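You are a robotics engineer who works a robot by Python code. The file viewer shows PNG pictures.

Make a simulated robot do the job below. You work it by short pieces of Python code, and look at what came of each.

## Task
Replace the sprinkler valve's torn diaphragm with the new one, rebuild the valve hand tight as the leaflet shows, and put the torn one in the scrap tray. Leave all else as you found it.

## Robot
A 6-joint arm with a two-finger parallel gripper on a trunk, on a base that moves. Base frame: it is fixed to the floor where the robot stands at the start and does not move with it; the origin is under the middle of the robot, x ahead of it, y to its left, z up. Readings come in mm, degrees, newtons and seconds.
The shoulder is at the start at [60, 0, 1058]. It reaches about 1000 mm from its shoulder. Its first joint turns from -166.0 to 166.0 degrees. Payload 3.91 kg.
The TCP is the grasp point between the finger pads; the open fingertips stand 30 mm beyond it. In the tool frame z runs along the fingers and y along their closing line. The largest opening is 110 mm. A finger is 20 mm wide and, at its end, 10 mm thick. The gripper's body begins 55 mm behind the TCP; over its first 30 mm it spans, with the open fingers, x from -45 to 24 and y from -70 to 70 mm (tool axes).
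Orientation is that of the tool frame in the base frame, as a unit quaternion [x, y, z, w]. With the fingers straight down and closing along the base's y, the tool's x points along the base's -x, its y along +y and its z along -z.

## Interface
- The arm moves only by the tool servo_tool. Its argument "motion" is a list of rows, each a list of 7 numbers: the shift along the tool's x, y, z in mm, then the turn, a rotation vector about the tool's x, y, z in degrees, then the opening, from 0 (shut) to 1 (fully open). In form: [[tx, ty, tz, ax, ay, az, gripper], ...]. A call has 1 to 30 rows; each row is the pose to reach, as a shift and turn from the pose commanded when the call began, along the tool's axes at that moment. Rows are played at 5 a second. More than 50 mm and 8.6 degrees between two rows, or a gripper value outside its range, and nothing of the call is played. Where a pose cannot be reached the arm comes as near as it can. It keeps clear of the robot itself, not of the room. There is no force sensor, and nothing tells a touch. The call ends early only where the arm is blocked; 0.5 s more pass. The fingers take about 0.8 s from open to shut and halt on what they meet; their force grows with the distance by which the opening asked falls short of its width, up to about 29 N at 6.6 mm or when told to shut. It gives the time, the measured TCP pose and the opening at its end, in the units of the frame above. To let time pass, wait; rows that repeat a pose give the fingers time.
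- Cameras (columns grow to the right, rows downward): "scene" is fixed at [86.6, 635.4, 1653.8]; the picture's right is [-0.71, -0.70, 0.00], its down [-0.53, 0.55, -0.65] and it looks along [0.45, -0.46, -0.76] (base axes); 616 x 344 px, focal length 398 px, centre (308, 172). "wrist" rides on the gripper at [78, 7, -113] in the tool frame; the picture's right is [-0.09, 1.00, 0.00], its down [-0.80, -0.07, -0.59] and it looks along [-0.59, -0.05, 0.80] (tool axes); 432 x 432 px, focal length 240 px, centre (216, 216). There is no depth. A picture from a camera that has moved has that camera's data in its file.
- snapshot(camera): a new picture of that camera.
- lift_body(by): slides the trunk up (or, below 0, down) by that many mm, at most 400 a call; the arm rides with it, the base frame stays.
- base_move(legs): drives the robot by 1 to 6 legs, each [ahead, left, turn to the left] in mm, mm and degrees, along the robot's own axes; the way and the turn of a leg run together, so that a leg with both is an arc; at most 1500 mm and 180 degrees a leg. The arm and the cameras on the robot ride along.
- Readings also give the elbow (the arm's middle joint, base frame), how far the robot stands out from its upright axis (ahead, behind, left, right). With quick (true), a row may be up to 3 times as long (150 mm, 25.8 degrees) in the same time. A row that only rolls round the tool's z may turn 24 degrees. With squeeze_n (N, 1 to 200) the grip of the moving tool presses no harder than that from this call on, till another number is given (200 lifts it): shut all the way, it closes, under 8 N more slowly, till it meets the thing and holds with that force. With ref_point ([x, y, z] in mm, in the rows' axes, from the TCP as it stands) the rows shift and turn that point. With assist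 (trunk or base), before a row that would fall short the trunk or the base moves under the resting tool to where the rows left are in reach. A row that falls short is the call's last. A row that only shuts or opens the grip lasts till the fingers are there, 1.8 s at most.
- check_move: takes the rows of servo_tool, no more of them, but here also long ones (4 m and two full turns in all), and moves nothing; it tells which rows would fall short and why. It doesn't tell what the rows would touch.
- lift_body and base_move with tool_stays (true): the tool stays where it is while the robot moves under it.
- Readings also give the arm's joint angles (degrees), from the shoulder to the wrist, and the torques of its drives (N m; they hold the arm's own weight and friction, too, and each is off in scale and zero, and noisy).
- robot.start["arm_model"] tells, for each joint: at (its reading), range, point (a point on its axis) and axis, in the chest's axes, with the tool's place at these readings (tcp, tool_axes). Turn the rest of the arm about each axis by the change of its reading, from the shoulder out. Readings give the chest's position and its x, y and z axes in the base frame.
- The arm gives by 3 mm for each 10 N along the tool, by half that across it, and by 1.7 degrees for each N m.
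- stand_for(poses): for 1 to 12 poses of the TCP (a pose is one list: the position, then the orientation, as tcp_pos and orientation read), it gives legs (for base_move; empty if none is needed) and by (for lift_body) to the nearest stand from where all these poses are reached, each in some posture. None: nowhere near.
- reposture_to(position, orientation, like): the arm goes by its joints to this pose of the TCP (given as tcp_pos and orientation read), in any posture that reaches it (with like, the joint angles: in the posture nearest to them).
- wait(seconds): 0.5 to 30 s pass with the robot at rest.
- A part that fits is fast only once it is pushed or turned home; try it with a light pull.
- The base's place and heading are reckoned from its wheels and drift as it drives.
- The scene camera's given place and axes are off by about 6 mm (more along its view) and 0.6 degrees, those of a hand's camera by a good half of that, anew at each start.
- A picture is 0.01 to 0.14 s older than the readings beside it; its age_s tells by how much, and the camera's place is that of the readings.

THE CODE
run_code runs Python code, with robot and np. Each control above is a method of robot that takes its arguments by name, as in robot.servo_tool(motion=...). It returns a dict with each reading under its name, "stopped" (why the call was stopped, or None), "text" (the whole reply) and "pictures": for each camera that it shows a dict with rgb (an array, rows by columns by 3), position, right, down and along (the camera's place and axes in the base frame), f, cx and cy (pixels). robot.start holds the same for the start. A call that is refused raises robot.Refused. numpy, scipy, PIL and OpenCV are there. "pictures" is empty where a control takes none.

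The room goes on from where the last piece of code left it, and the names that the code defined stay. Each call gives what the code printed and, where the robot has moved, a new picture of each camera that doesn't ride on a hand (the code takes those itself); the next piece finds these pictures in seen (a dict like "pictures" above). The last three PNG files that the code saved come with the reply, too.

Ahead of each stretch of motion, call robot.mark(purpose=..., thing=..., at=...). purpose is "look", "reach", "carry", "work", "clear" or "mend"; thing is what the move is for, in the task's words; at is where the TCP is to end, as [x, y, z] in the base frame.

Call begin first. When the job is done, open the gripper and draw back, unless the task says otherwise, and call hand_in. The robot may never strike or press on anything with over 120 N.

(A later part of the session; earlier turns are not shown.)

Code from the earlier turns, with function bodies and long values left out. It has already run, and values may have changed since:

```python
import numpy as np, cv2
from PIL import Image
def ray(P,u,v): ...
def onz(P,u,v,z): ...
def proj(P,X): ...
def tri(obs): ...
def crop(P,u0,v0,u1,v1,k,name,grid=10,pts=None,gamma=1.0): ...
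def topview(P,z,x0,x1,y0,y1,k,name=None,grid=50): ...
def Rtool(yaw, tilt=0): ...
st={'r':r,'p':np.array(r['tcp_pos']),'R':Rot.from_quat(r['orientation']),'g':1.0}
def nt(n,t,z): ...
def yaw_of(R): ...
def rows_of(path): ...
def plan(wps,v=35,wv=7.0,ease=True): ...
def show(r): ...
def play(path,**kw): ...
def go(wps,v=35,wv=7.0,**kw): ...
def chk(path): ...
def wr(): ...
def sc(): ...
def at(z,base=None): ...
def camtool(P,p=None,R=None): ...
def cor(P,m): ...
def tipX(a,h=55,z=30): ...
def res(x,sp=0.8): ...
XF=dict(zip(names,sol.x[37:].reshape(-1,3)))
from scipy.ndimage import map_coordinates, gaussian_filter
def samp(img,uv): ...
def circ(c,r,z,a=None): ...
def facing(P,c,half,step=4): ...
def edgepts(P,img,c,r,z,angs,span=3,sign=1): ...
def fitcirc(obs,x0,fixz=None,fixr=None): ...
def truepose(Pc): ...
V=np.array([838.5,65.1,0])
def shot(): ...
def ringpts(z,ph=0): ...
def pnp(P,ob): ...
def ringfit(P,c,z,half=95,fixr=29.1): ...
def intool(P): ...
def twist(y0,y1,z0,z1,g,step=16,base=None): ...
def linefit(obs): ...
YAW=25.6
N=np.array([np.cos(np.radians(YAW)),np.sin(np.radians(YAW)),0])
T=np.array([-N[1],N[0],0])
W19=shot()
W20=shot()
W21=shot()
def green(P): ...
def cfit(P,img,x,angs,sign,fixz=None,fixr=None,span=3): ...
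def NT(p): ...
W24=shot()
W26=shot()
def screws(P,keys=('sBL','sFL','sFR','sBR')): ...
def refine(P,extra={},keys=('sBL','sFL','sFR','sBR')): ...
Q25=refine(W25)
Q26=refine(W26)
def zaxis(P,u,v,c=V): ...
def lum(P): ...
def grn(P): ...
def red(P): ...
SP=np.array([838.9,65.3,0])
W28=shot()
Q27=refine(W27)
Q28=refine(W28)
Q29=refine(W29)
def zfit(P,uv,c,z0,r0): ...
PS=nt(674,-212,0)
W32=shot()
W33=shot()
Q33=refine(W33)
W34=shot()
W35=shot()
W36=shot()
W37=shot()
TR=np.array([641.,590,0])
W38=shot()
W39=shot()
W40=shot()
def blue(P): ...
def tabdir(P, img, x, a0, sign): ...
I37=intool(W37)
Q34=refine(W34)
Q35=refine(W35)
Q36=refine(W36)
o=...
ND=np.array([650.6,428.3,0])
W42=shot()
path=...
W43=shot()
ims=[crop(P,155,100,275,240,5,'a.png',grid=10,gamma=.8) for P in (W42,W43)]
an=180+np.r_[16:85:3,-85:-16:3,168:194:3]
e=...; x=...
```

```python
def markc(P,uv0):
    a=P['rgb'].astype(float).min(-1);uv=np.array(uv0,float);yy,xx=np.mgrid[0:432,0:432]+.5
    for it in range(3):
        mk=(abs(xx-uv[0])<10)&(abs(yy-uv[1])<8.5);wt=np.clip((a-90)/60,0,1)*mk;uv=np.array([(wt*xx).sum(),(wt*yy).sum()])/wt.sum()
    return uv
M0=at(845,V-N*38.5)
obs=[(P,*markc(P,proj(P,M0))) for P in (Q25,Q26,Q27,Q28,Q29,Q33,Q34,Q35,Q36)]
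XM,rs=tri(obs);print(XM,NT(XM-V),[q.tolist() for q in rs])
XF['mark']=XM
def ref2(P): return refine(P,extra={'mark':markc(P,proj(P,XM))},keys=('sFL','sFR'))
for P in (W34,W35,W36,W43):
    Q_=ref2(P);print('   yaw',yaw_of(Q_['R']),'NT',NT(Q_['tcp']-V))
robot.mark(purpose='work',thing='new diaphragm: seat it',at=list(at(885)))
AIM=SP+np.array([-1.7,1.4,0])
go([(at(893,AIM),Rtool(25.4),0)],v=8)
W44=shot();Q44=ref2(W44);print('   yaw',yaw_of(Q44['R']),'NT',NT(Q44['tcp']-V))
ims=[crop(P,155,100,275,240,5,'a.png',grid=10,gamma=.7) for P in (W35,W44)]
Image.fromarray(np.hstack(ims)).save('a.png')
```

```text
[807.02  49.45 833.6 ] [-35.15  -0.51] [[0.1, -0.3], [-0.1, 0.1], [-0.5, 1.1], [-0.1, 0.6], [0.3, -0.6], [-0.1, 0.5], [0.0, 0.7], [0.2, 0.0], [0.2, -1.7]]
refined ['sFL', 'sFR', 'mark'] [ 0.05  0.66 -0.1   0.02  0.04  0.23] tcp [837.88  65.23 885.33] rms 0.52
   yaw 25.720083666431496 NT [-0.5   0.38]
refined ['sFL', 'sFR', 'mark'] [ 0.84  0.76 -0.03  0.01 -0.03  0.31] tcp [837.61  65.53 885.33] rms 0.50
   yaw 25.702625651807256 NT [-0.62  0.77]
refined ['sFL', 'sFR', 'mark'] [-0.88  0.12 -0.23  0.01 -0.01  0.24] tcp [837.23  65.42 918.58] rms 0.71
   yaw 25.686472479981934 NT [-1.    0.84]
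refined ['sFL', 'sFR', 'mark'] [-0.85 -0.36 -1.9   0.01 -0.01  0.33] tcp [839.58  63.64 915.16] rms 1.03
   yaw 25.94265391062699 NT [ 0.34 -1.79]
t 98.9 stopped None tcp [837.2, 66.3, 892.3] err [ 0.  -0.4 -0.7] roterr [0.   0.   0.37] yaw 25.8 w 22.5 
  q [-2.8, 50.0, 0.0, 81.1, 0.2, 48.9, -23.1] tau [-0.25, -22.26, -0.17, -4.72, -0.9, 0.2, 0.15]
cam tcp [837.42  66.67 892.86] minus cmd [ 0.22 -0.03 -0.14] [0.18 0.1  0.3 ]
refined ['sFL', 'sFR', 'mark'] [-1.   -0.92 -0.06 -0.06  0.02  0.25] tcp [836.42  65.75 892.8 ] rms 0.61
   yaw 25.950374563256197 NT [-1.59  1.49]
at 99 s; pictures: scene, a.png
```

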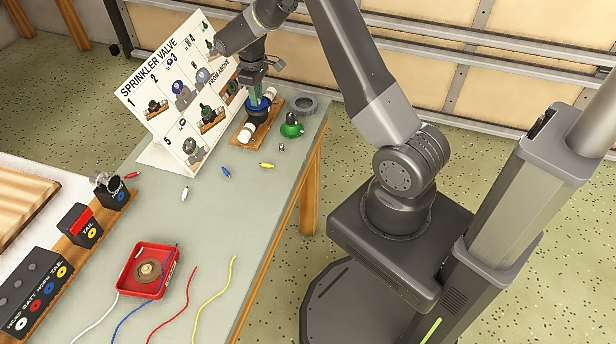

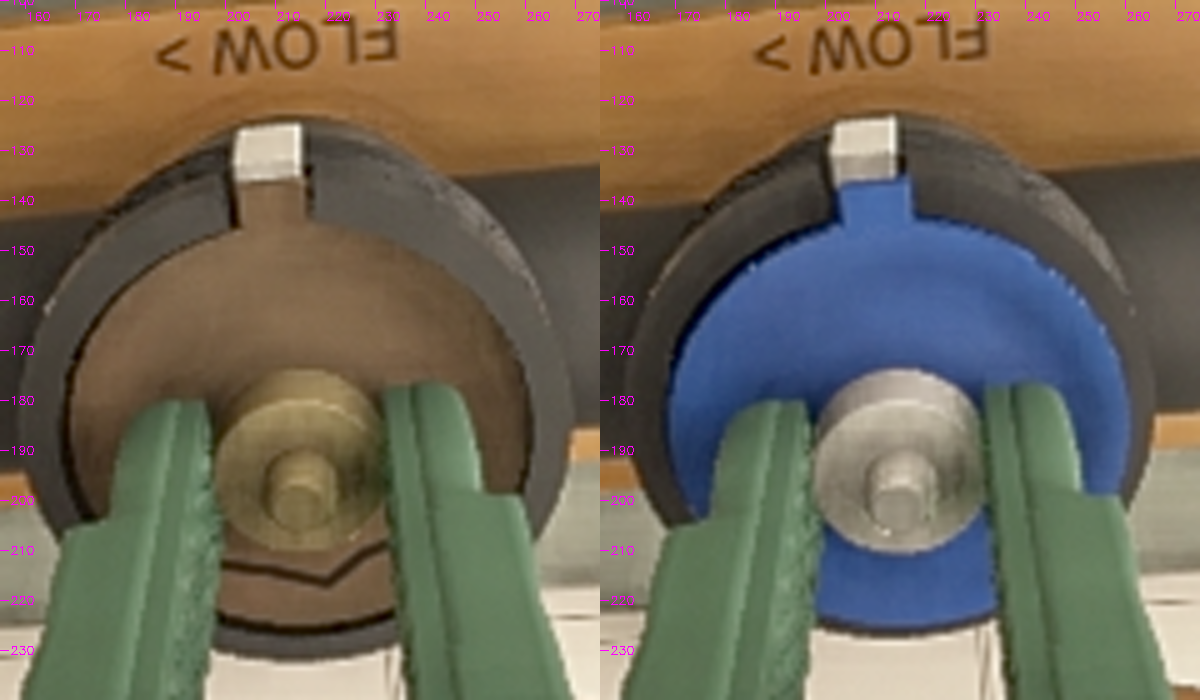

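```python
AIM=V+N*0.6+T*0.3
play([(at(892,AIM),Rtool(25.3),0),(at(891,AIM),Rtool(25.3),0),(at(889.5,AIM),Rtool(25.3),0),(at(888,AIM),Rtool(25.3),0),(at(887,AIM),Rtool(25.3),0)])
W45=shot();Q45=ref2(W45);print('   yaw',yaw_of(Q45['R']),'NT',NT(Q45['tcp']-V))
ims=[crop(P,155,100,275,240,5,'a.png',grid=10,gamma=.7) for P in (W35,W45)]
Image.fromarray(np.hstack(ims)).save('a.png')
```

```text
t 100.1 stopped None tcp [838.3, 64.8, 887.6] err [-0.61 -0.83  0.6 ] roterr [0.   0.   0.47] yaw 25.8 w 22.5 
  q [-2.7, 50.7, 0.0, 80.9, 0.1, 48.4, -23.2] tau [-0.94, -22.18, -0.06, -4.11, -0.79, 0.21, 0.2]
cam tcp [838.01  64.62 886.65] minus cmd [-0.9  -1.   -0.35] [0.15 0.02 0.33]
refined ['sFL', 'sFR', 'mark'] [-0.58  0.79  0.45  0.02  0.04  0.29] tcp [837.44  65.41 887.1 ] rms 0.49
   yaw 25.925899681694265 NT [-0.82  0.74]
at 100 s; pictures: scene, a.png
```

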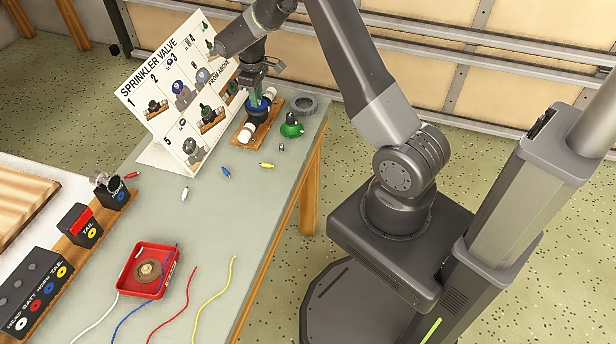

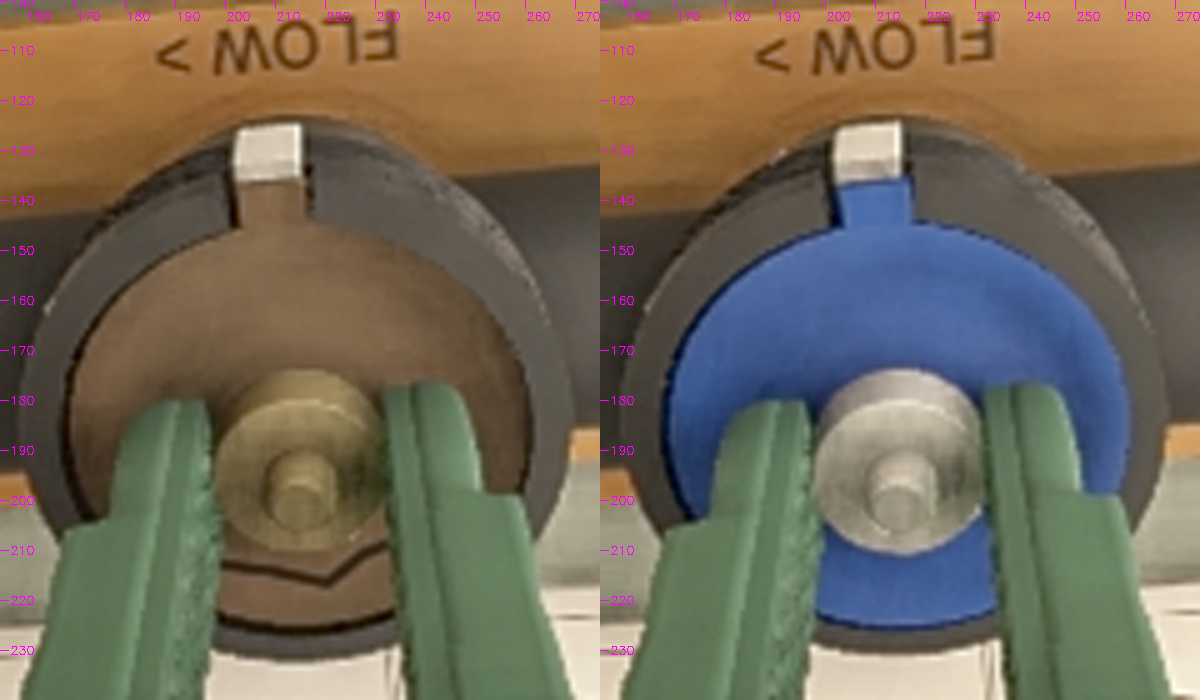

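```python
AIM=V+N*0.8-T*0.1
play([(at(885,AIM),Rtool(25.2),0),(at(883.5,AIM),Rtool(25.2),0),(at(883,AIM),Rtool(25.2),0)])
W46=shot();Q46=ref2(W46);print('   yaw',yaw_of(Q46['R']),'NT',NT(Q46['tcp']-V))
ims=[crop(P,155,100,275,240,5,'a.png',grid=10,gamma=.7) for P in (W35,W46)]
Image.fromarray(np.hstack(ims)).save('a.png')
```

```text
t 100.9 stopped None tcp [839.5, 64.5, 885.2] err [ 0.24 -0.86  2.2 ] roterr [-0.11 -0.02 -0.02] yaw 25.2 w 22.5 
  q [-2.7, 51.0, 0.0, 80.8, 0.0, 48.2, -22.7] tau [0.93, -19.17, -0.39, -3.57, -0.56, -0.07, 0.11]
cam tcp [838.63  66.17 884.83] minus cmd [-0.63  0.81  1.83] [-0.01  0.13 -0.07]
refined ['sFL', 'sFR', 'mark'] [-0.81 -0.52  0.1  -0.04  0.01  0.33] tcp [837.82  65.65 884.93] rms 0.45
   yaw 25.464530561763095 NT [-0.38  0.79]
at 101 s; pictures: scene, a.png
```

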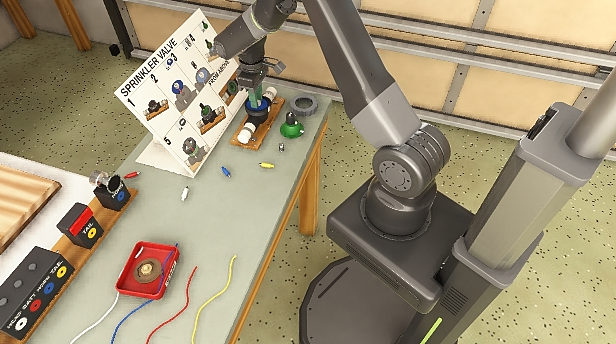

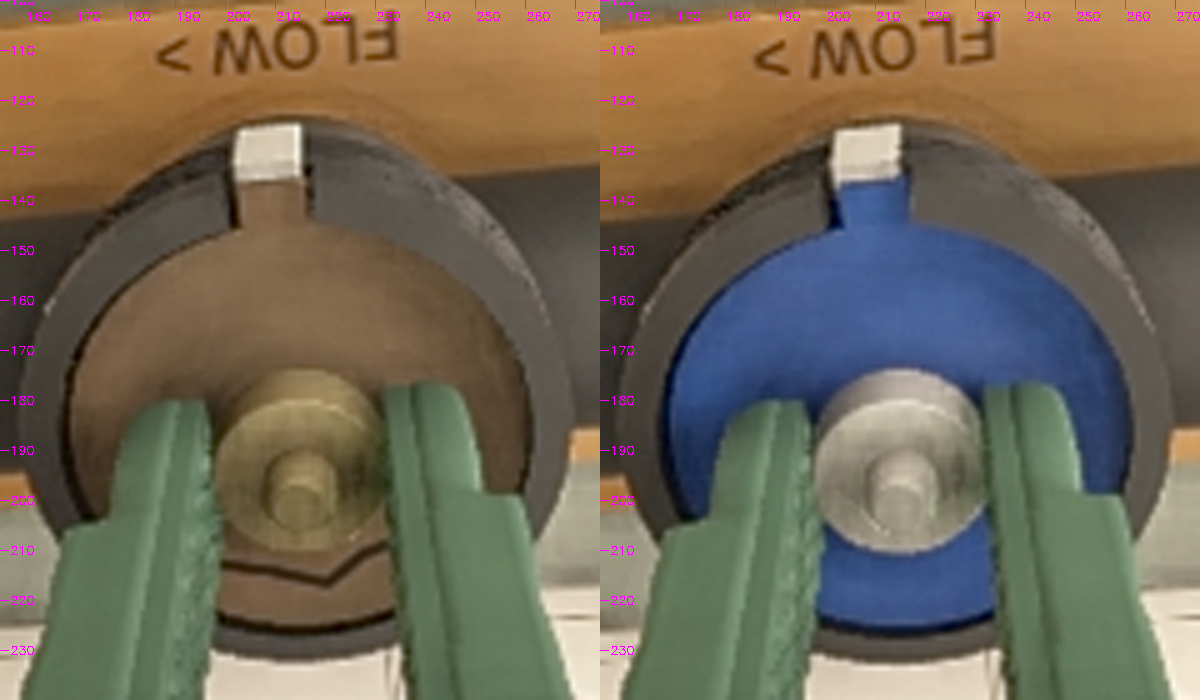

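```python
robot.mark(purpose='clear',thing='new diaphragm',at=list(at(910,AIM)))
play([(at(885,AIM),Rtool(25.2),0),(at(885,AIM),Rtool(25.2),0.32)])
go([(at(905,AIM),Rtool(25.4),0.32)],v=14)
W47=shot();Q47=ref2(W47)
robot.mark(purpose='reach',thing='spring',at=list(at(814,PS)))
go([(at(912,V*.6+PS*.4),Rtool(YAW),0.31),(at(885,V*.05+PS*.95),Rtool(YAW),0.3),(at(842,PS),Rtool(YAW),0.3)],v=30)
W48=shot()
ims=[crop(P,155,100,275,240,5,'a.png',grid=10,gamma=.7) for P in (W33,W47)]
Image.fromarray(np.hstack(ims)).save('a.png')
ims=[crop(P,180,145,250,225,9,'b.png',grid=10) for P in (W32,W48)]
Image.fromarray(np.hstack(ims)).save('b.png')
x,e,uv=cfit(Q47,Q47['rgb'][...,0].astype(float),[*V[:2],12,861],YAW+np.r_[-90:91:5],-1,fixr=12,span=1.5);print('new hub',x,e,NT(at(0,x)-V))
```

```text
t 101.8 stopped None tcp [839.2, 64.5, 884.2] err [-0.06 -0.86 -0.8 ] roterr [-0.05  0.22 -0.02] yaw 25.2 w 35.3 
  q [-2.6, 51.1, 0.0, 80.8, 0.0, 48.3, -22.7] tau [0.27, -23.2, -0.12, -3.84, -0.79, 0.08, 0.12]
t 102.9 stopped None tcp [839.8, 65.2, 905.1] err [ 0.54 -0.16  0.1 ] roterr [-0.05  0.22 -0.22] yaw 25.2 w 35.3 
  q [-2.7, 49.1, 0.0, 80.4, 0.0, 50.7, -22.6] tau [-0.01, -22.98, -0.06, -4.02, -0.77, 0.12, 0.13]
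cam tcp [839.41  66.09 904.86] minus cmd [ 0.14  0.73 -0.14] [-0.01  0.26 -0.33]
refined ['sFL', 'sFR', 'mark'] [ 0.04 -0.2  -0.01 -0.06  0.01  0.34] tcp [839.45  65.89 904.86] rms 0.35
t 104.9 stopped None tcp [700.1, 99.5, 840.7] err [ 0.66 -0.54 -1.3 ] roterr [-0.03  0.11  0.17] yaw 25.8 w 32.5 
  q [-8.6, 46.6, 0.0, 106.6, -0.2, 26.8, -17.1] tau [-0.2, -18.28, -0.14, -1.27, -0.41, 0.24, 0.19]
cam tcp [700.46 100.85 840.5 ] minus cmd [ 1.02  0.82 -1.5 ] [ 0.05 -0.06  0.05]
new hub [837.92  65.74  12.   860.89] 0.09 [-0.25  0.83]
at 105 s; pictures: scene, a.png, b.png
```

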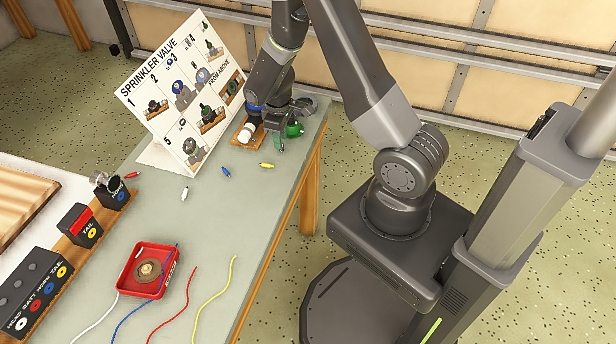

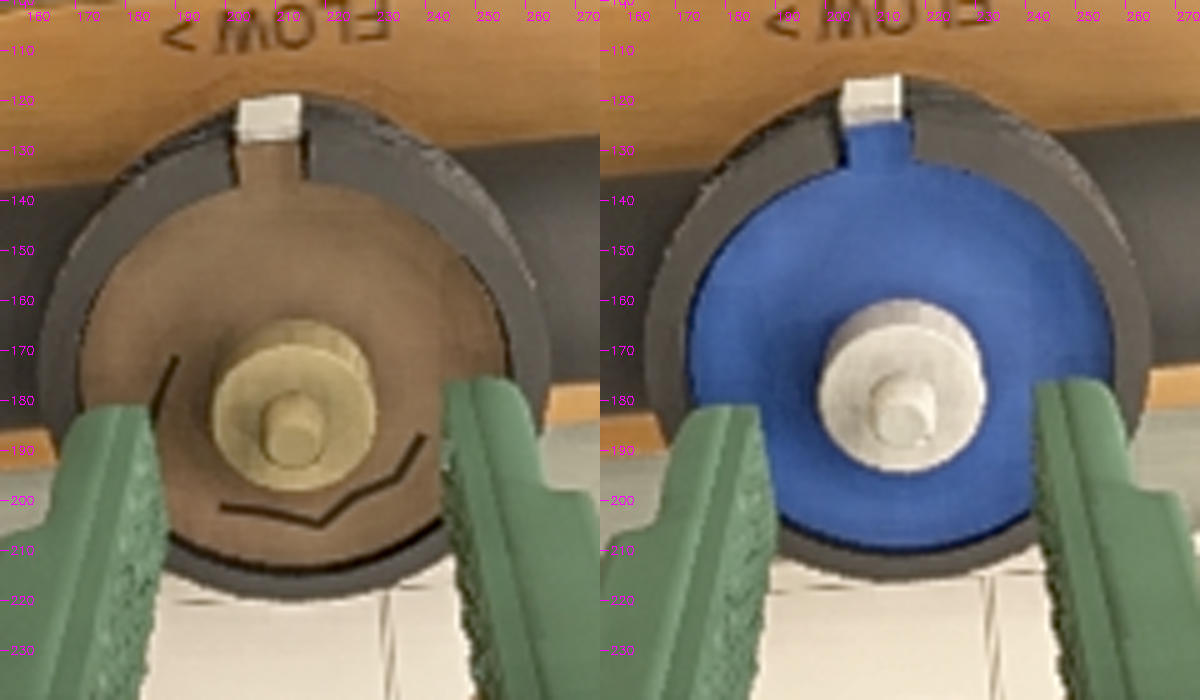

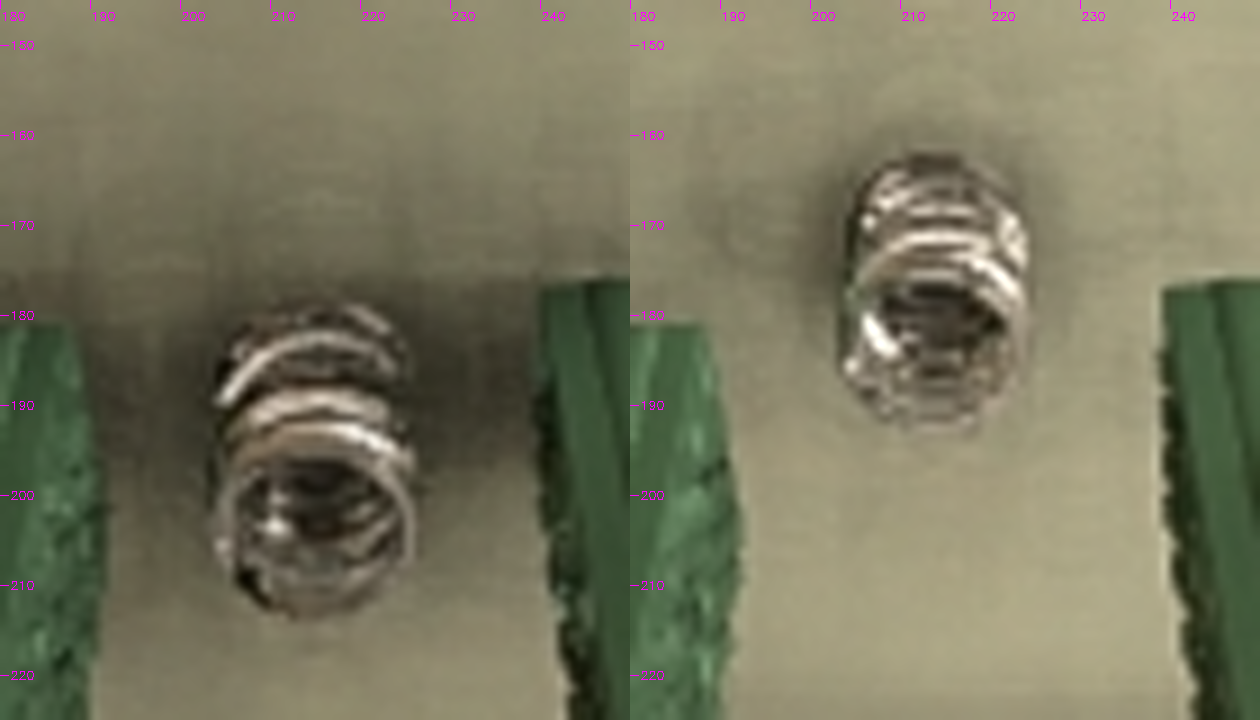

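```python
for z in (778,779,781): print(z,onz(W48,214.2,162.2,z)+N*7.6,onz(W32,215,178.8,z)+N*7.6)
for z in (797,799,801): print(z,onz(W48,213.7,192.7,z)-N*7.6,onz(W32,214.4,213.6,z)-N*7.6)
c=(onz(W48,214.2,162.2,779)+onz(W32,215,178.8,779))/2+N*7.6
PS2=at(0,c)+np.array([0.2,0.3,0])
go([(at(815,PS2),Rtool(YAW),0.27)],v=9)
play([(st['p'],st['R'],0)],squeeze_n=10)
W49=shot()
HUB=np.array([837.95,65.7,0]);AIM=HUB+N*.9-T*.2
robot.mark(purpose='carry',thing='spring',at=list(at(896,HUB)))
go([(at(850,PS2),Rtool(YAW),0),(at(908,PS2*.75+V*.25),Rtool(YAW),0),(at(922,PS2*.2+V*.8),Rtool(YAW),0),(at(909,AIM),Rtool(YAW),0)],v=30)
W50=shot();Q50=ref2(W50);print('   yaw',yaw_of(Q50['R']),'NT',NT(Q50['tcp']-HUB))
ims=[crop(P,190,155,240,225,9,'b.png',grid=10,gamma=.8) for P in (W28,W49,W50)]
Image.fromarray(np.hstack(ims)).save('b.png')
```

```text
778 [701.13 101.2  778.  ] [700.85  99.96 778.  ]
779 [700.71 101.05 779.  ] [700.36  99.78 779.  ]
781 [699.87 100.74 781.  ] [699.38  99.41 781.  ]
797 [702.49 100.   797.  ] [702.28  98.63 797.  ]
799 [701.35  99.59 799.  ] [700.92  98.14 799.  ]
801 [700.21  99.18 801.  ] [699.57  97.64 801.  ]
t 106.4 stopped None tcp [700.8, 100.8, 814.5] err [ 0.07  0.09 -0.5 ] roterr [-0.19  0.31  0.17] yaw 25.8 w 29.7 
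  q [-8.7, 50.5, 0.0, 106.2, -0.2, 23.5, -17.0] tau [0.33, -19.79, -0.5, -0.84, -0.5, 0.26, 0.15]
t 108.0 stopped None tcp [700.8, 100.9, 814.9] err [ 0.07  0.19 -0.1 ] roterr [-0.14  0.09  0.05] yaw 25.7 w 15.3 
  q [-8.7, 50.4, 0.0, 106.4, -0.4, 23.1, -16.8] tau [0.31, -19.47, -0.14, -0.86, -0.41, 0.24, 0.1]
cam tcp [698.91 100.08 814.31] minus cmd [-1.83 -0.63 -0.69] [-0.02 -0.1   0.11]
t 110.2 stopped None tcp [837.8, 65.2, 907.6] err [-1.05 -0.71 -1.4 ] roterr [-0.05  0.22  0.05] yaw 25.7 w 15.2 
  q [-2.8, 48.6, 0.0, 80.7, -0.2, 50.8, -22.9] tau [-0.19, -22.62, -0.34, -4.27, -0.89, 0.09, 0.18]
cam tcp [837.69  65.69 907.49] minus cmd [-1.16 -0.22 -1.51] [-0.21  0.24  0.01]
refined ['sFL', 'sFR', 'mark'] [-0.85  0.26  0.22  0.04  0.08  0.35] tcp [836.84  65.95 907.71] rms 0.51
   yaw 25.959436906639965 NT [-0.89  0.7 ]
at 110 s; pictures: scene, b.png
```

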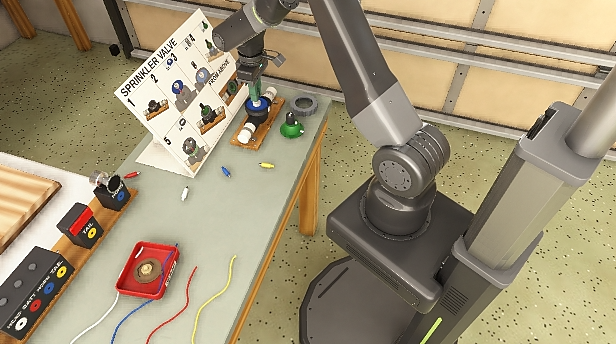

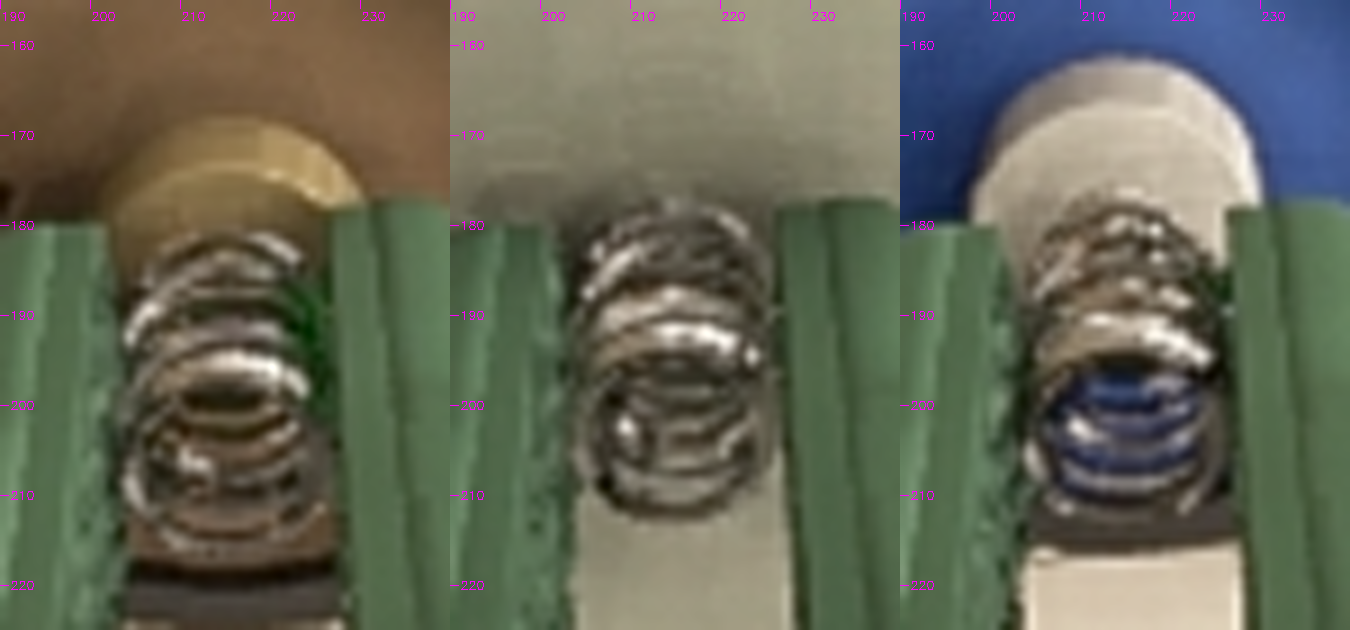

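```python
I=intool(W50);print(onz(I,215,177.3,-35.3)+[7.6,0,0],onz(I,215,212.7,-15.3)-[7.6,0,0])
AIM=AIM+N*1.3-T*.7
robot.mark(purpose='work',thing='spring: set it on the post',at=list(at(896,AIM)))
play([(at(z,AIM),Rtool(YAW),0) for z in (907.5,906,903.5,901,899.5)])
W51=shot();Q51=ref2(W51);print('NT',NT(Q51['tcp']-HUB))
ims=[crop(P,190,155,240,225,9,'b.png',grid=10,gamma=.8) for P in (W28,W50,W51)]
Image.fromarray(np.hstack(ims)).save('b.png')
```

```text
[ -0.38   0.81 -35.3 ] [ -0.34  -0.44 -15.3 ]
t 111.5 stopped None tcp [840.7, 65.2, 899.7] err [ 0.38 -0.64  0.2 ] roterr [-0.14  0.09  0.05] yaw 25.7 w 15.2 
  q [-2.8, 49.5, 0.0, 80.6, -0.2, 49.9, -23.0] tau [-0.1, -22.27, 0.01, -4.37, -0.81, 0.08, 0.12]
cam tcp [838.84  66.04 899.44] minus cmd [-1.48  0.2  -0.06] [-0.05 -0.05  0.04]
refined ['sFL', 'sFR', 'mark'] [ 0.1  -0.95  0.47 -0.07  0.02  0.31] tcp [838.95  65.09 899.91] rms 0.58
NT [ 0.64 -0.98]
at 112 s; pictures: scene, b.png
```

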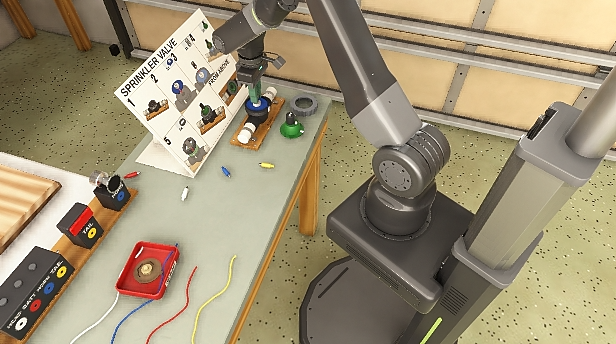

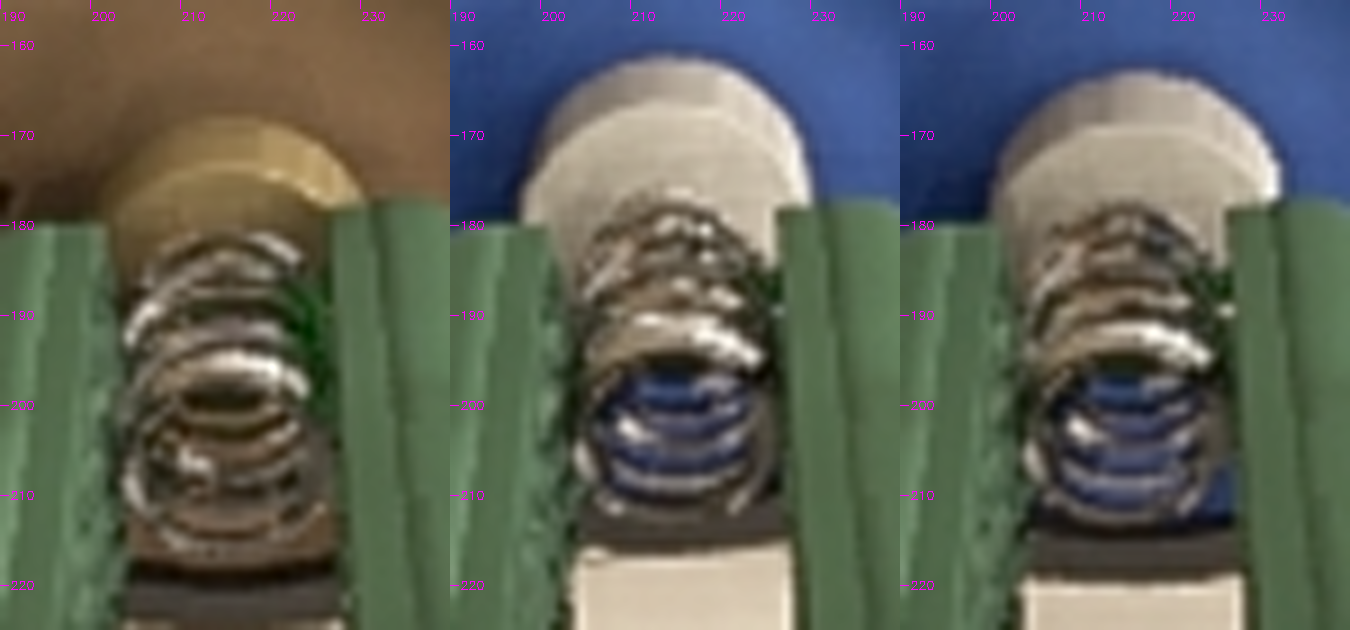

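```python
AIM=AIM+T*.4
play([(at(z,AIM),Rtool(YAW),0) for z in (897.5,896,895.5)])
W52=shot();Q52=ref2(W52);print('NT',NT(Q52['tcp']-HUB))
robot.mark(purpose='clear',thing='spring',at=list(at(925,AIM)))
play([(st['p'],st['R'],0.3)])
go([(at(925,AIM),Rtool(YAW),0.33)],v=14)
W53=shot();Q53=ref2(W53)
ims=[crop(P,165,120,265,225,6,'b.png',grid=10,gamma=.8) for P in (W26,W53)]
Image.fromarray(np.hstack(ims)).save('b.png')
print('old',zaxis(Q26,215,181.7))
```

```text
t 112.4 stopped None tcp [840.3, 65.9, 896.4] err [ 0.15 -0.3   0.9 ] roterr [-0.14  0.09  0.05] yaw 25.7 w 15.2 
  q [-2.8, 49.9, 0.0, 80.5, -0.2, 49.5, -22.9] tau [0.34, -22.07, -0.22, -3.68, -0.66, 0.39, 0.05]
cam tcp [840.01  64.98 896.62] minus cmd [-0.14 -1.22  1.12] [-0.07  0.04  0.18]
refined ['sFL', 'sFR', 'mark'] [-0.33  0.9   0.05 -0.    0.01  0.19] tcp [839.68  65.88 896.68] rms 0.45
NT [ 1.64 -0.58]
t 113.2 stopped None tcp [841.5, 65.0, 895.4] err [ 1.35 -1.2  -0.1 ] roterr [-0.16  0.2   0.05] yaw 25.7 w 33.2 
  q [-2.8, 50.0, 0.0, 80.5, -0.2, 49.6, -22.9] tau [-0.42, -21.74, -0.34, -4.8, -0.84, 0.3, 0.09]
t 114.6 stopped None tcp [841.0, 66.5, 925.0] err [0.85 0.3  0.  ] roterr [-0.16  0.2   0.05] yaw 25.7 w 36.3 
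  q [-3.0, 47.1, 0.0, 79.9, -0.2, 53.0, -22.8] tau [-0.22, -22.03, -0.36, -4.75, -0.8, 0.13, 0.14]
cam tcp [840.22  66.36 924.08] minus cmd [ 0.07  0.16 -0.92] [-0.06  0.07 -0.  ]
refined ['sFL', 'sFR', 'mark'] [-0.75  0.91  0.68  0.01  0.1   0.32] tcp [839.48  67.27 924.76] rms 0.92
old [838.53  65.02 882.48]
at 115 s; pictures: scene, b.png
```

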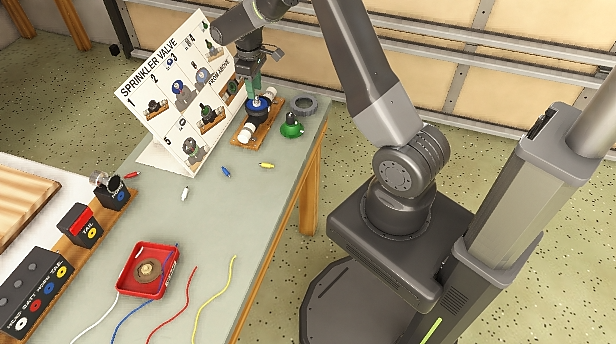

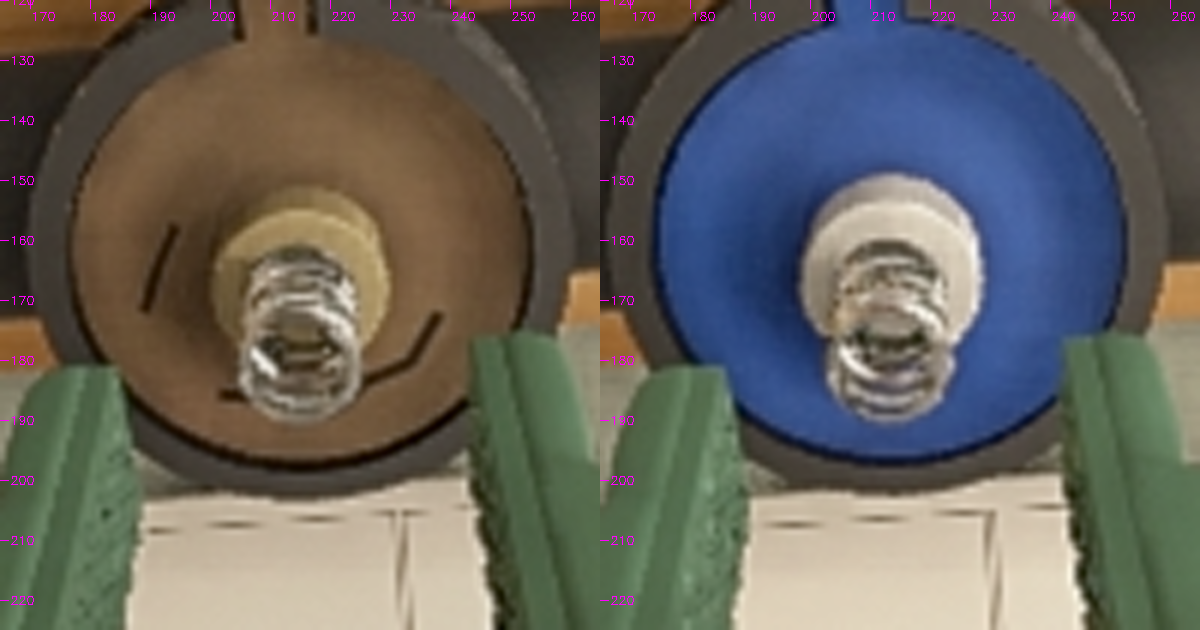

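```python
PB2=np.array([737.2,21.4,0])
robot.mark(purpose='reach',thing='bonnet',at=list(at(848,PB2)))
go([(at(922,V*.4+PB2*.6),Rtool(YAW),0.38),(at(878,PB2),Rtool(YAW),0.4)],v=28)
W54=shot()
fa0=180+np.r_[np.arange(14,112,3),-np.arange(14,112,3)]
def bonnet_in_hand(P,z0):
    I=intool(P);x,e,uv=cfit(I,green(P),[-3,0,37.3,z0],fa0,-1,fixr=37.3)
    a=180+np.arange(-16,16.01,.1);out=[]
    for rr in (30,32,34,35.5):
        v=gaussian_filter(samp(P['rgb'][...,0].astype(float),proj(I,circ(x,rr,x[3]+.3,a))),6);g=np.gradient(v);out.append((a[np.argmax(g)]+a[np.argmin(g)])/2)
    return x,e,np.mean(out).round(2)
for P,z0 in ((W19,-102),(W20,-63),(W21,-63),(W24,-63),(W54,-93)): print(bonnet_in_hand(P,z0))
crop(W54,130,70,300,250,6,'a.png',grid=20)
```

```text
t 116.4 stopped None tcp [738.7, 20.6, 878.3] err [ 1.5 -0.8  0.3] roterr [0.06 0.25 0.17] yaw 25.8 w 46.2 
  q [2.5, 44.3, 0.0, 98.5, 0.0, 37.2, -28.4] tau [-0.31, -18.88, -0.22, -2.97, -0.7, 0.27, 0.21]
cam tcp [737.57  20.51 878.05] minus cmd [ 0.37 -0.89  0.05] [ 0.01  0.12 -0.08]
(array([  -4.19,    0.32,   37.3 , -101.34]), np.float64(0.15), np.float64(180.54))
(array([ -3.  ,   0.15,  37.3 , -63.04]), np.float64(0.16), np.float64(180.55))
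(array([ -2.77,   0.17,  37.3 , -63.57]), np.float64(0.21), np.float64(180.65))
(array([ -2.45,   0.07,  37.3 , -63.17]), np.float64(0.15), np.float64(180.41))
(array([ -1.81,   1.03,  37.3 , -93.35]), np.float64(0.14), np.float64(180.07))
at 116 s; pictures: scene, a.png
```

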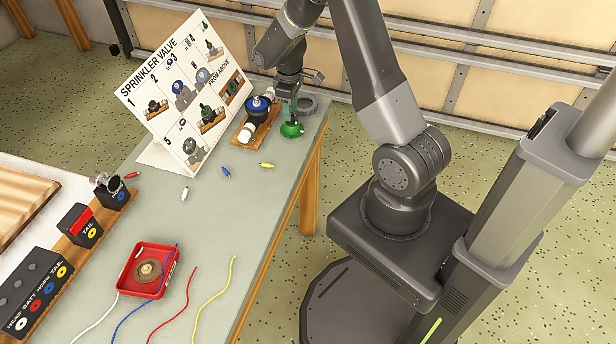

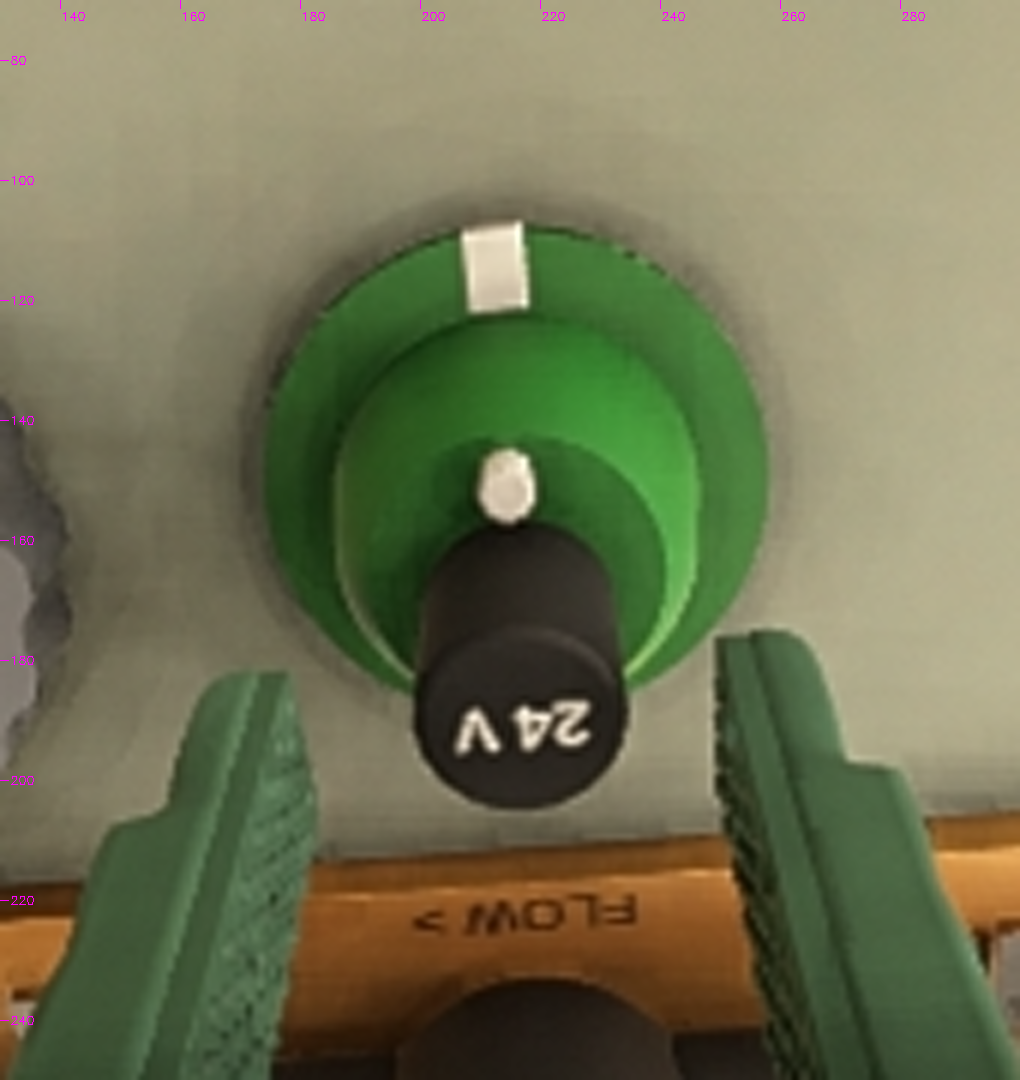

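```python
PB3=PB2+N*1.0+T*.8
go([(at(848,PB3),Rtool(YAW),0.38)],v=11)
play([(st['p'],st['R'],0)],squeeze_n=200)
W55=shot();print(bonnet_in_hand(W55,-63))
BA=V+N*3.6+T*-0.1
robot.mark(purpose='carry',thing='bonnet',at=list(at(921,BA)))
go([(at(900,PB3),Rtool(YAW),0),(at(962,PB3*.7+BA*.3),Rtool(YAW),0),(at(970,PB3*.2+BA*.8),Rtool(YAW),0),(at(958,BA),Rtool(YAW),0)],v=30)
W56=shot();Q56=ref2(W56);print('   yaw',yaw_of(Q56['R']),'NT',NT(Q56['tcp']-V));print(bonnet_in_hand(W56,-63))
for P in (W20,W21):
    Q_=refine(P,keys=('sFL','sFR'));print('orig yaw',yaw_of(Q_['R']),'NT',NT(Q_['tcp']-V))
ims=[crop(P,150,85,280,230,5,'b.png',grid=10,gamma=.8) for P in (W21,W56)]
Image.fromarray(np.hstack(ims)).save('b.png')
```

```text
t 118.0 stopped None tcp [738.7, 21.1, 847.7] err [ 0.94 -1.45 -0.3 ] roterr [-0.36  0.04  0.05] yaw 25.7 w 43.2 
  q [2.2, 48.2, 0.0, 98.8, -0.6, 32.9, -27.6] tau [-0.12, -20.17, -0.32, -2.35, -0.63, 0.07, 0.18]
t 118.8 stopped None tcp [738.3, 19.9, 848.5] err [ 0.54 -2.65  0.5 ] roterr [-0.25  0.06  0.05] yaw 25.7 w 24.9 
  q [2.3, 48.1, 0.0, 98.9, -0.3, 32.9, -27.9] tau [-0.42, -19.32, 0.15, -2.68, -0.52, 0.26, 0.17]
cam tcp [737.28  23.06 848.62] minus cmd [-0.48  0.51  0.62] [-0.12 -0.06  0.01]
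(array([ -2.33,   0.21,  37.3 , -62.92]), np.float64(0.13), np.float64(180.0))
t 120.8 stopped None tcp [842.3, 64.3, 959.2] err [ 0.51 -2.27  1.2 ] roterr [-0.03  0.11  0.17] yaw 25.8 w 24.9 
  q [-2.7, 44.3, 0.0, 78.4, -0.2, 57.2, -23.1] tau [-0.42, -22.34, -0.36, -5.33, -0.83, 0.18, 0.14]
cam tcp [842.45  65.47 959.64] minus cmd [ 0.66 -1.1   1.64] [-0.18 -0.1   0.03]
refined ['sFL', 'sFR', 'mark'] [-1.85 -0.83  0.41 -0.03  0.22  0.3 ] tcp [840.61  64.64 960.05] rms 1.20
   yaw 25.933802855984347 NT [ 1.7  -1.33]
(array([ -2.57,   0.3 ,  37.3 , -63.38]), np.float64(0.16), np.float64(180.19))
refined ['sFL', 'sFR'] [ 0.07 -0.26 -0.02 -0.02 -0.01  0.21] tcp [840.74  66.2  920.98] rms 0.16
orig yaw 25.641212668809665 NT [2.49 0.03]
refined ['sFL', 'sFR'] [-0.67  0.08 -0.54  0.02  0.04  0.22] tcp [841.39  66.64 964.58] rms 0.47
orig yaw 25.634992972951345 NT [3.27 0.14]
at 121 s; pictures: scene, b.png
```

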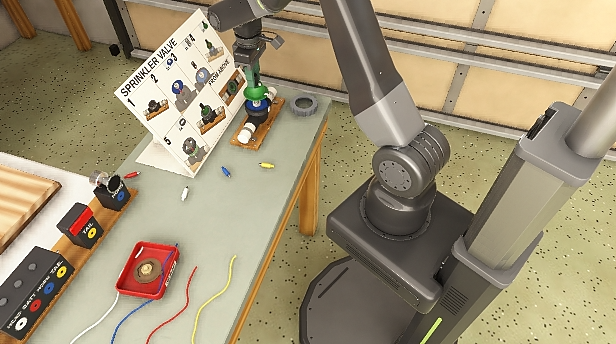

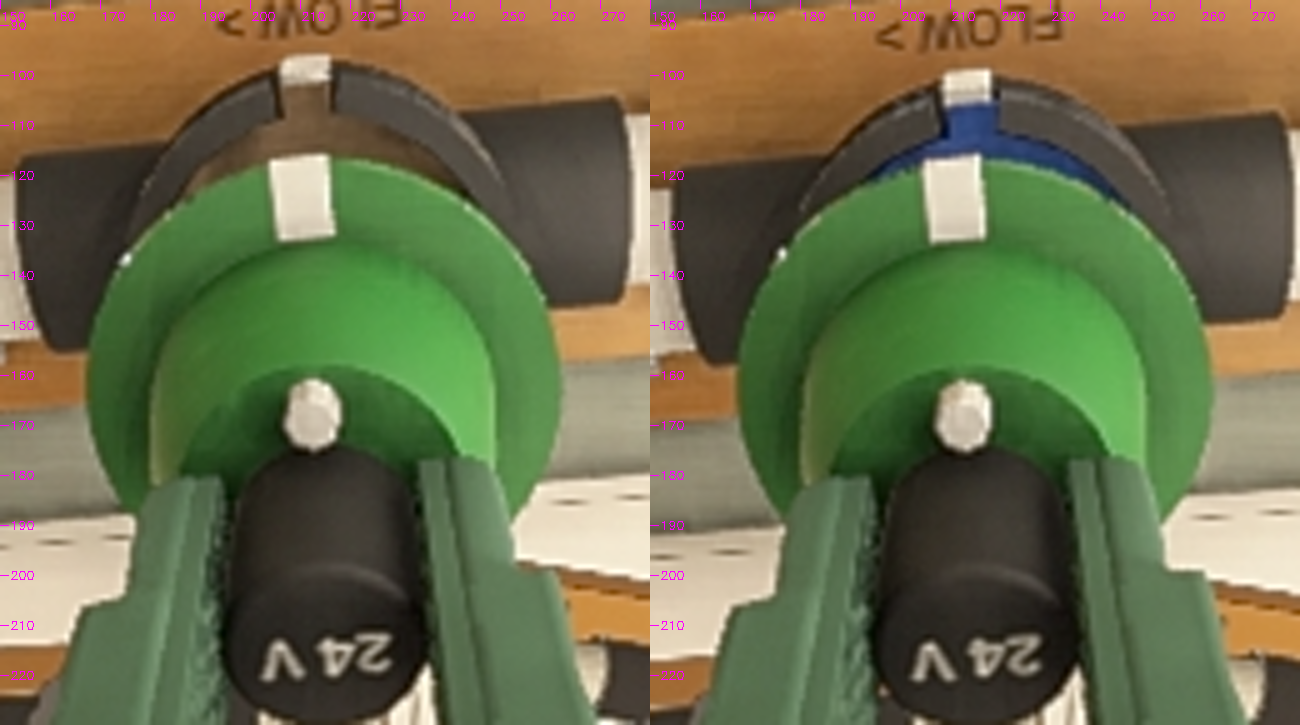

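```python
BA=V+N*3.3+T*0.2
robot.mark(purpose='work',thing='bonnet: seat it',at=list(at(921,BA)))
go([(at(928,BA),Rtool(YAW),0)],v=8)
W57=shot();Q57=refine(W57,keys=('sFL','sFR'));print('   yaw',yaw_of(Q57['R']),'NT',NT(Q57['tcp']-V));print(bonnet_in_hand(W57,-63))
ims=[crop(P,150,85,280,230,5,'b.png',grid=10,gamma=.8) for P in (W20,W57)]
Image.fromarray(np.hstack(ims)).save('b.png')
```

```text
t 122.2 stopped None tcp [841.0, 66.1, 927.3] err [-0.39 -0.61 -0.7 ] roterr [0.   0.   0.17] yaw 25.8 w 24.9 
  q [-2.9, 46.9, 0.0, 79.7, -0.2, 53.3, -22.9] tau [0.5, -22.38, -0.77, -4.88, -0.95, 0.08, 0.09]
cam tcp [840.48  65.61 928.27] minus cmd [-0.91 -1.1   0.27] [-0.04  0.01  0.16]
refined ['sFL', 'sFR'] [ 0.18  1.08  0.14  0.05 -0.01  0.25] tcp [840.65  66.69 928.41] rms 0.53
   yaw 26.001759022411182 NT [2.63 0.5 ]
(array([ -2.84,   0.3 ,  37.3 , -62.75]), np.float64(0.18), np.float64(180.12))
at 122 s; pictures: scene, b.png
```

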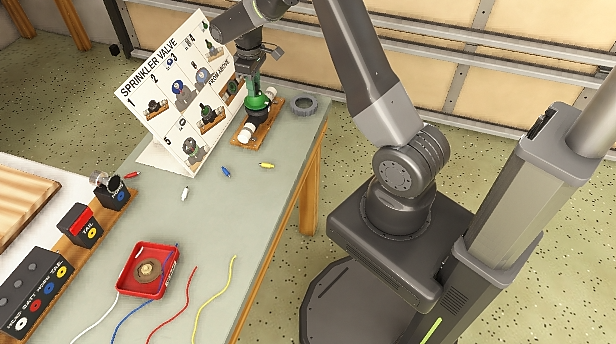

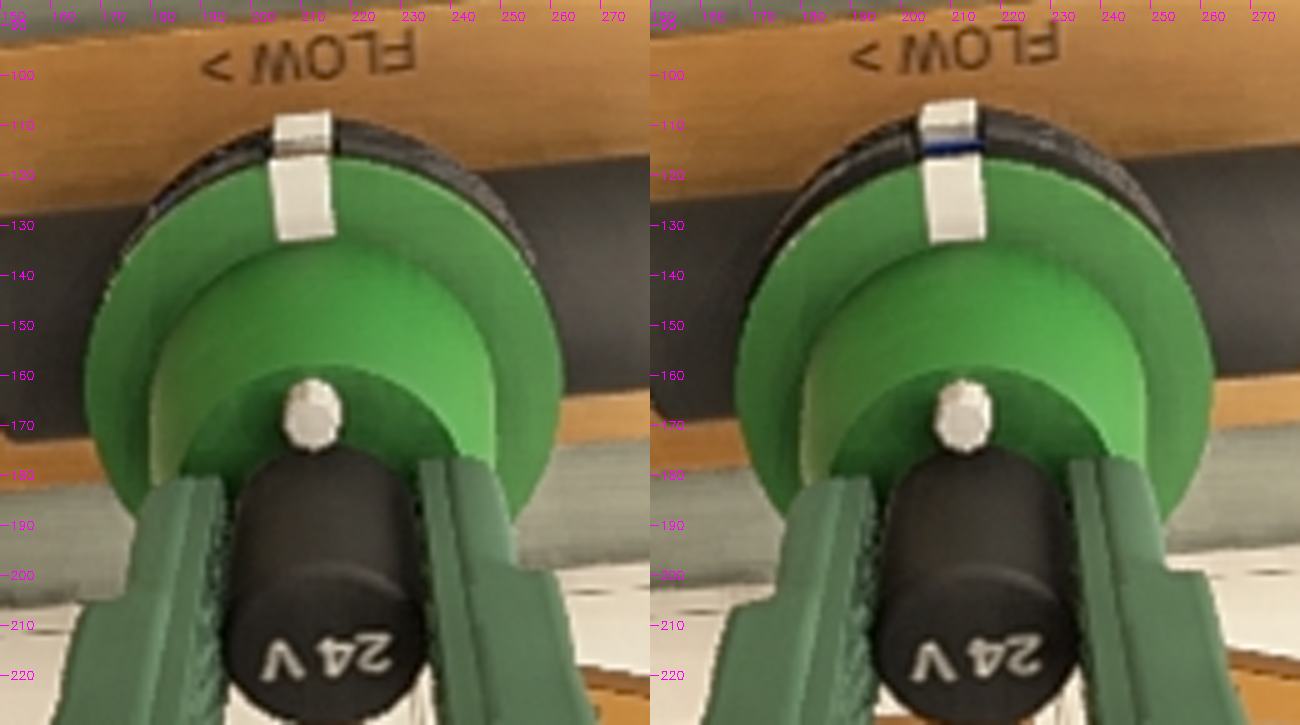

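```python
BA=V+N*3.1-T*0.45
play([(at(z,BA),Rtool(YAW),0) for z in (927,925.5,923.5,921.5,920,919)])
W58=shot();Q58=refine(W58,keys=('sFL','sFR'));print('   yaw',yaw_of(Q58['R']),'NT',NT(Q58['tcp']-V));print(bonnet_in_hand(W58,-63))
ims=[crop(P,150,85,280,230,5,'b.png',grid=10,gamma=.8) for P in (W20,W58)]
Image.fromarray(np.hstack(ims)).save('b.png')
```

```text
t 123.5 stopped None tcp [842.5, 64.4, 921.0] err [ 1.01 -1.63  2.  ] roterr [-0.03  0.11  0.17] yaw 25.8 w 24.8 
  q [-2.8, 47.7, 0.0, 79.7, -0.2, 52.6, -23.0] tau [-0.32, -20.45, -0.17, -4.3, -0.89, -0.31, 0.14]
cam tcp [841.75  64.45 922.2 ] minus cmd [ 0.26 -1.58  3.2 ] [-0.12 -0.04 -0.  ]
refined ['sFL', 'sFR'] [-1.2   0.99 -1.06  0.07  0.04  0.36] tcp [840.55  65.45 921.14] rms 0.93
   yaw 25.962633998591407 NT [ 2.   -0.57]
(array([ -2.85,   0.26,  37.3 , -62.65]), np.float64(0.18), np.float64(180.11))
at 124 s; pictures: scene, b.png
```

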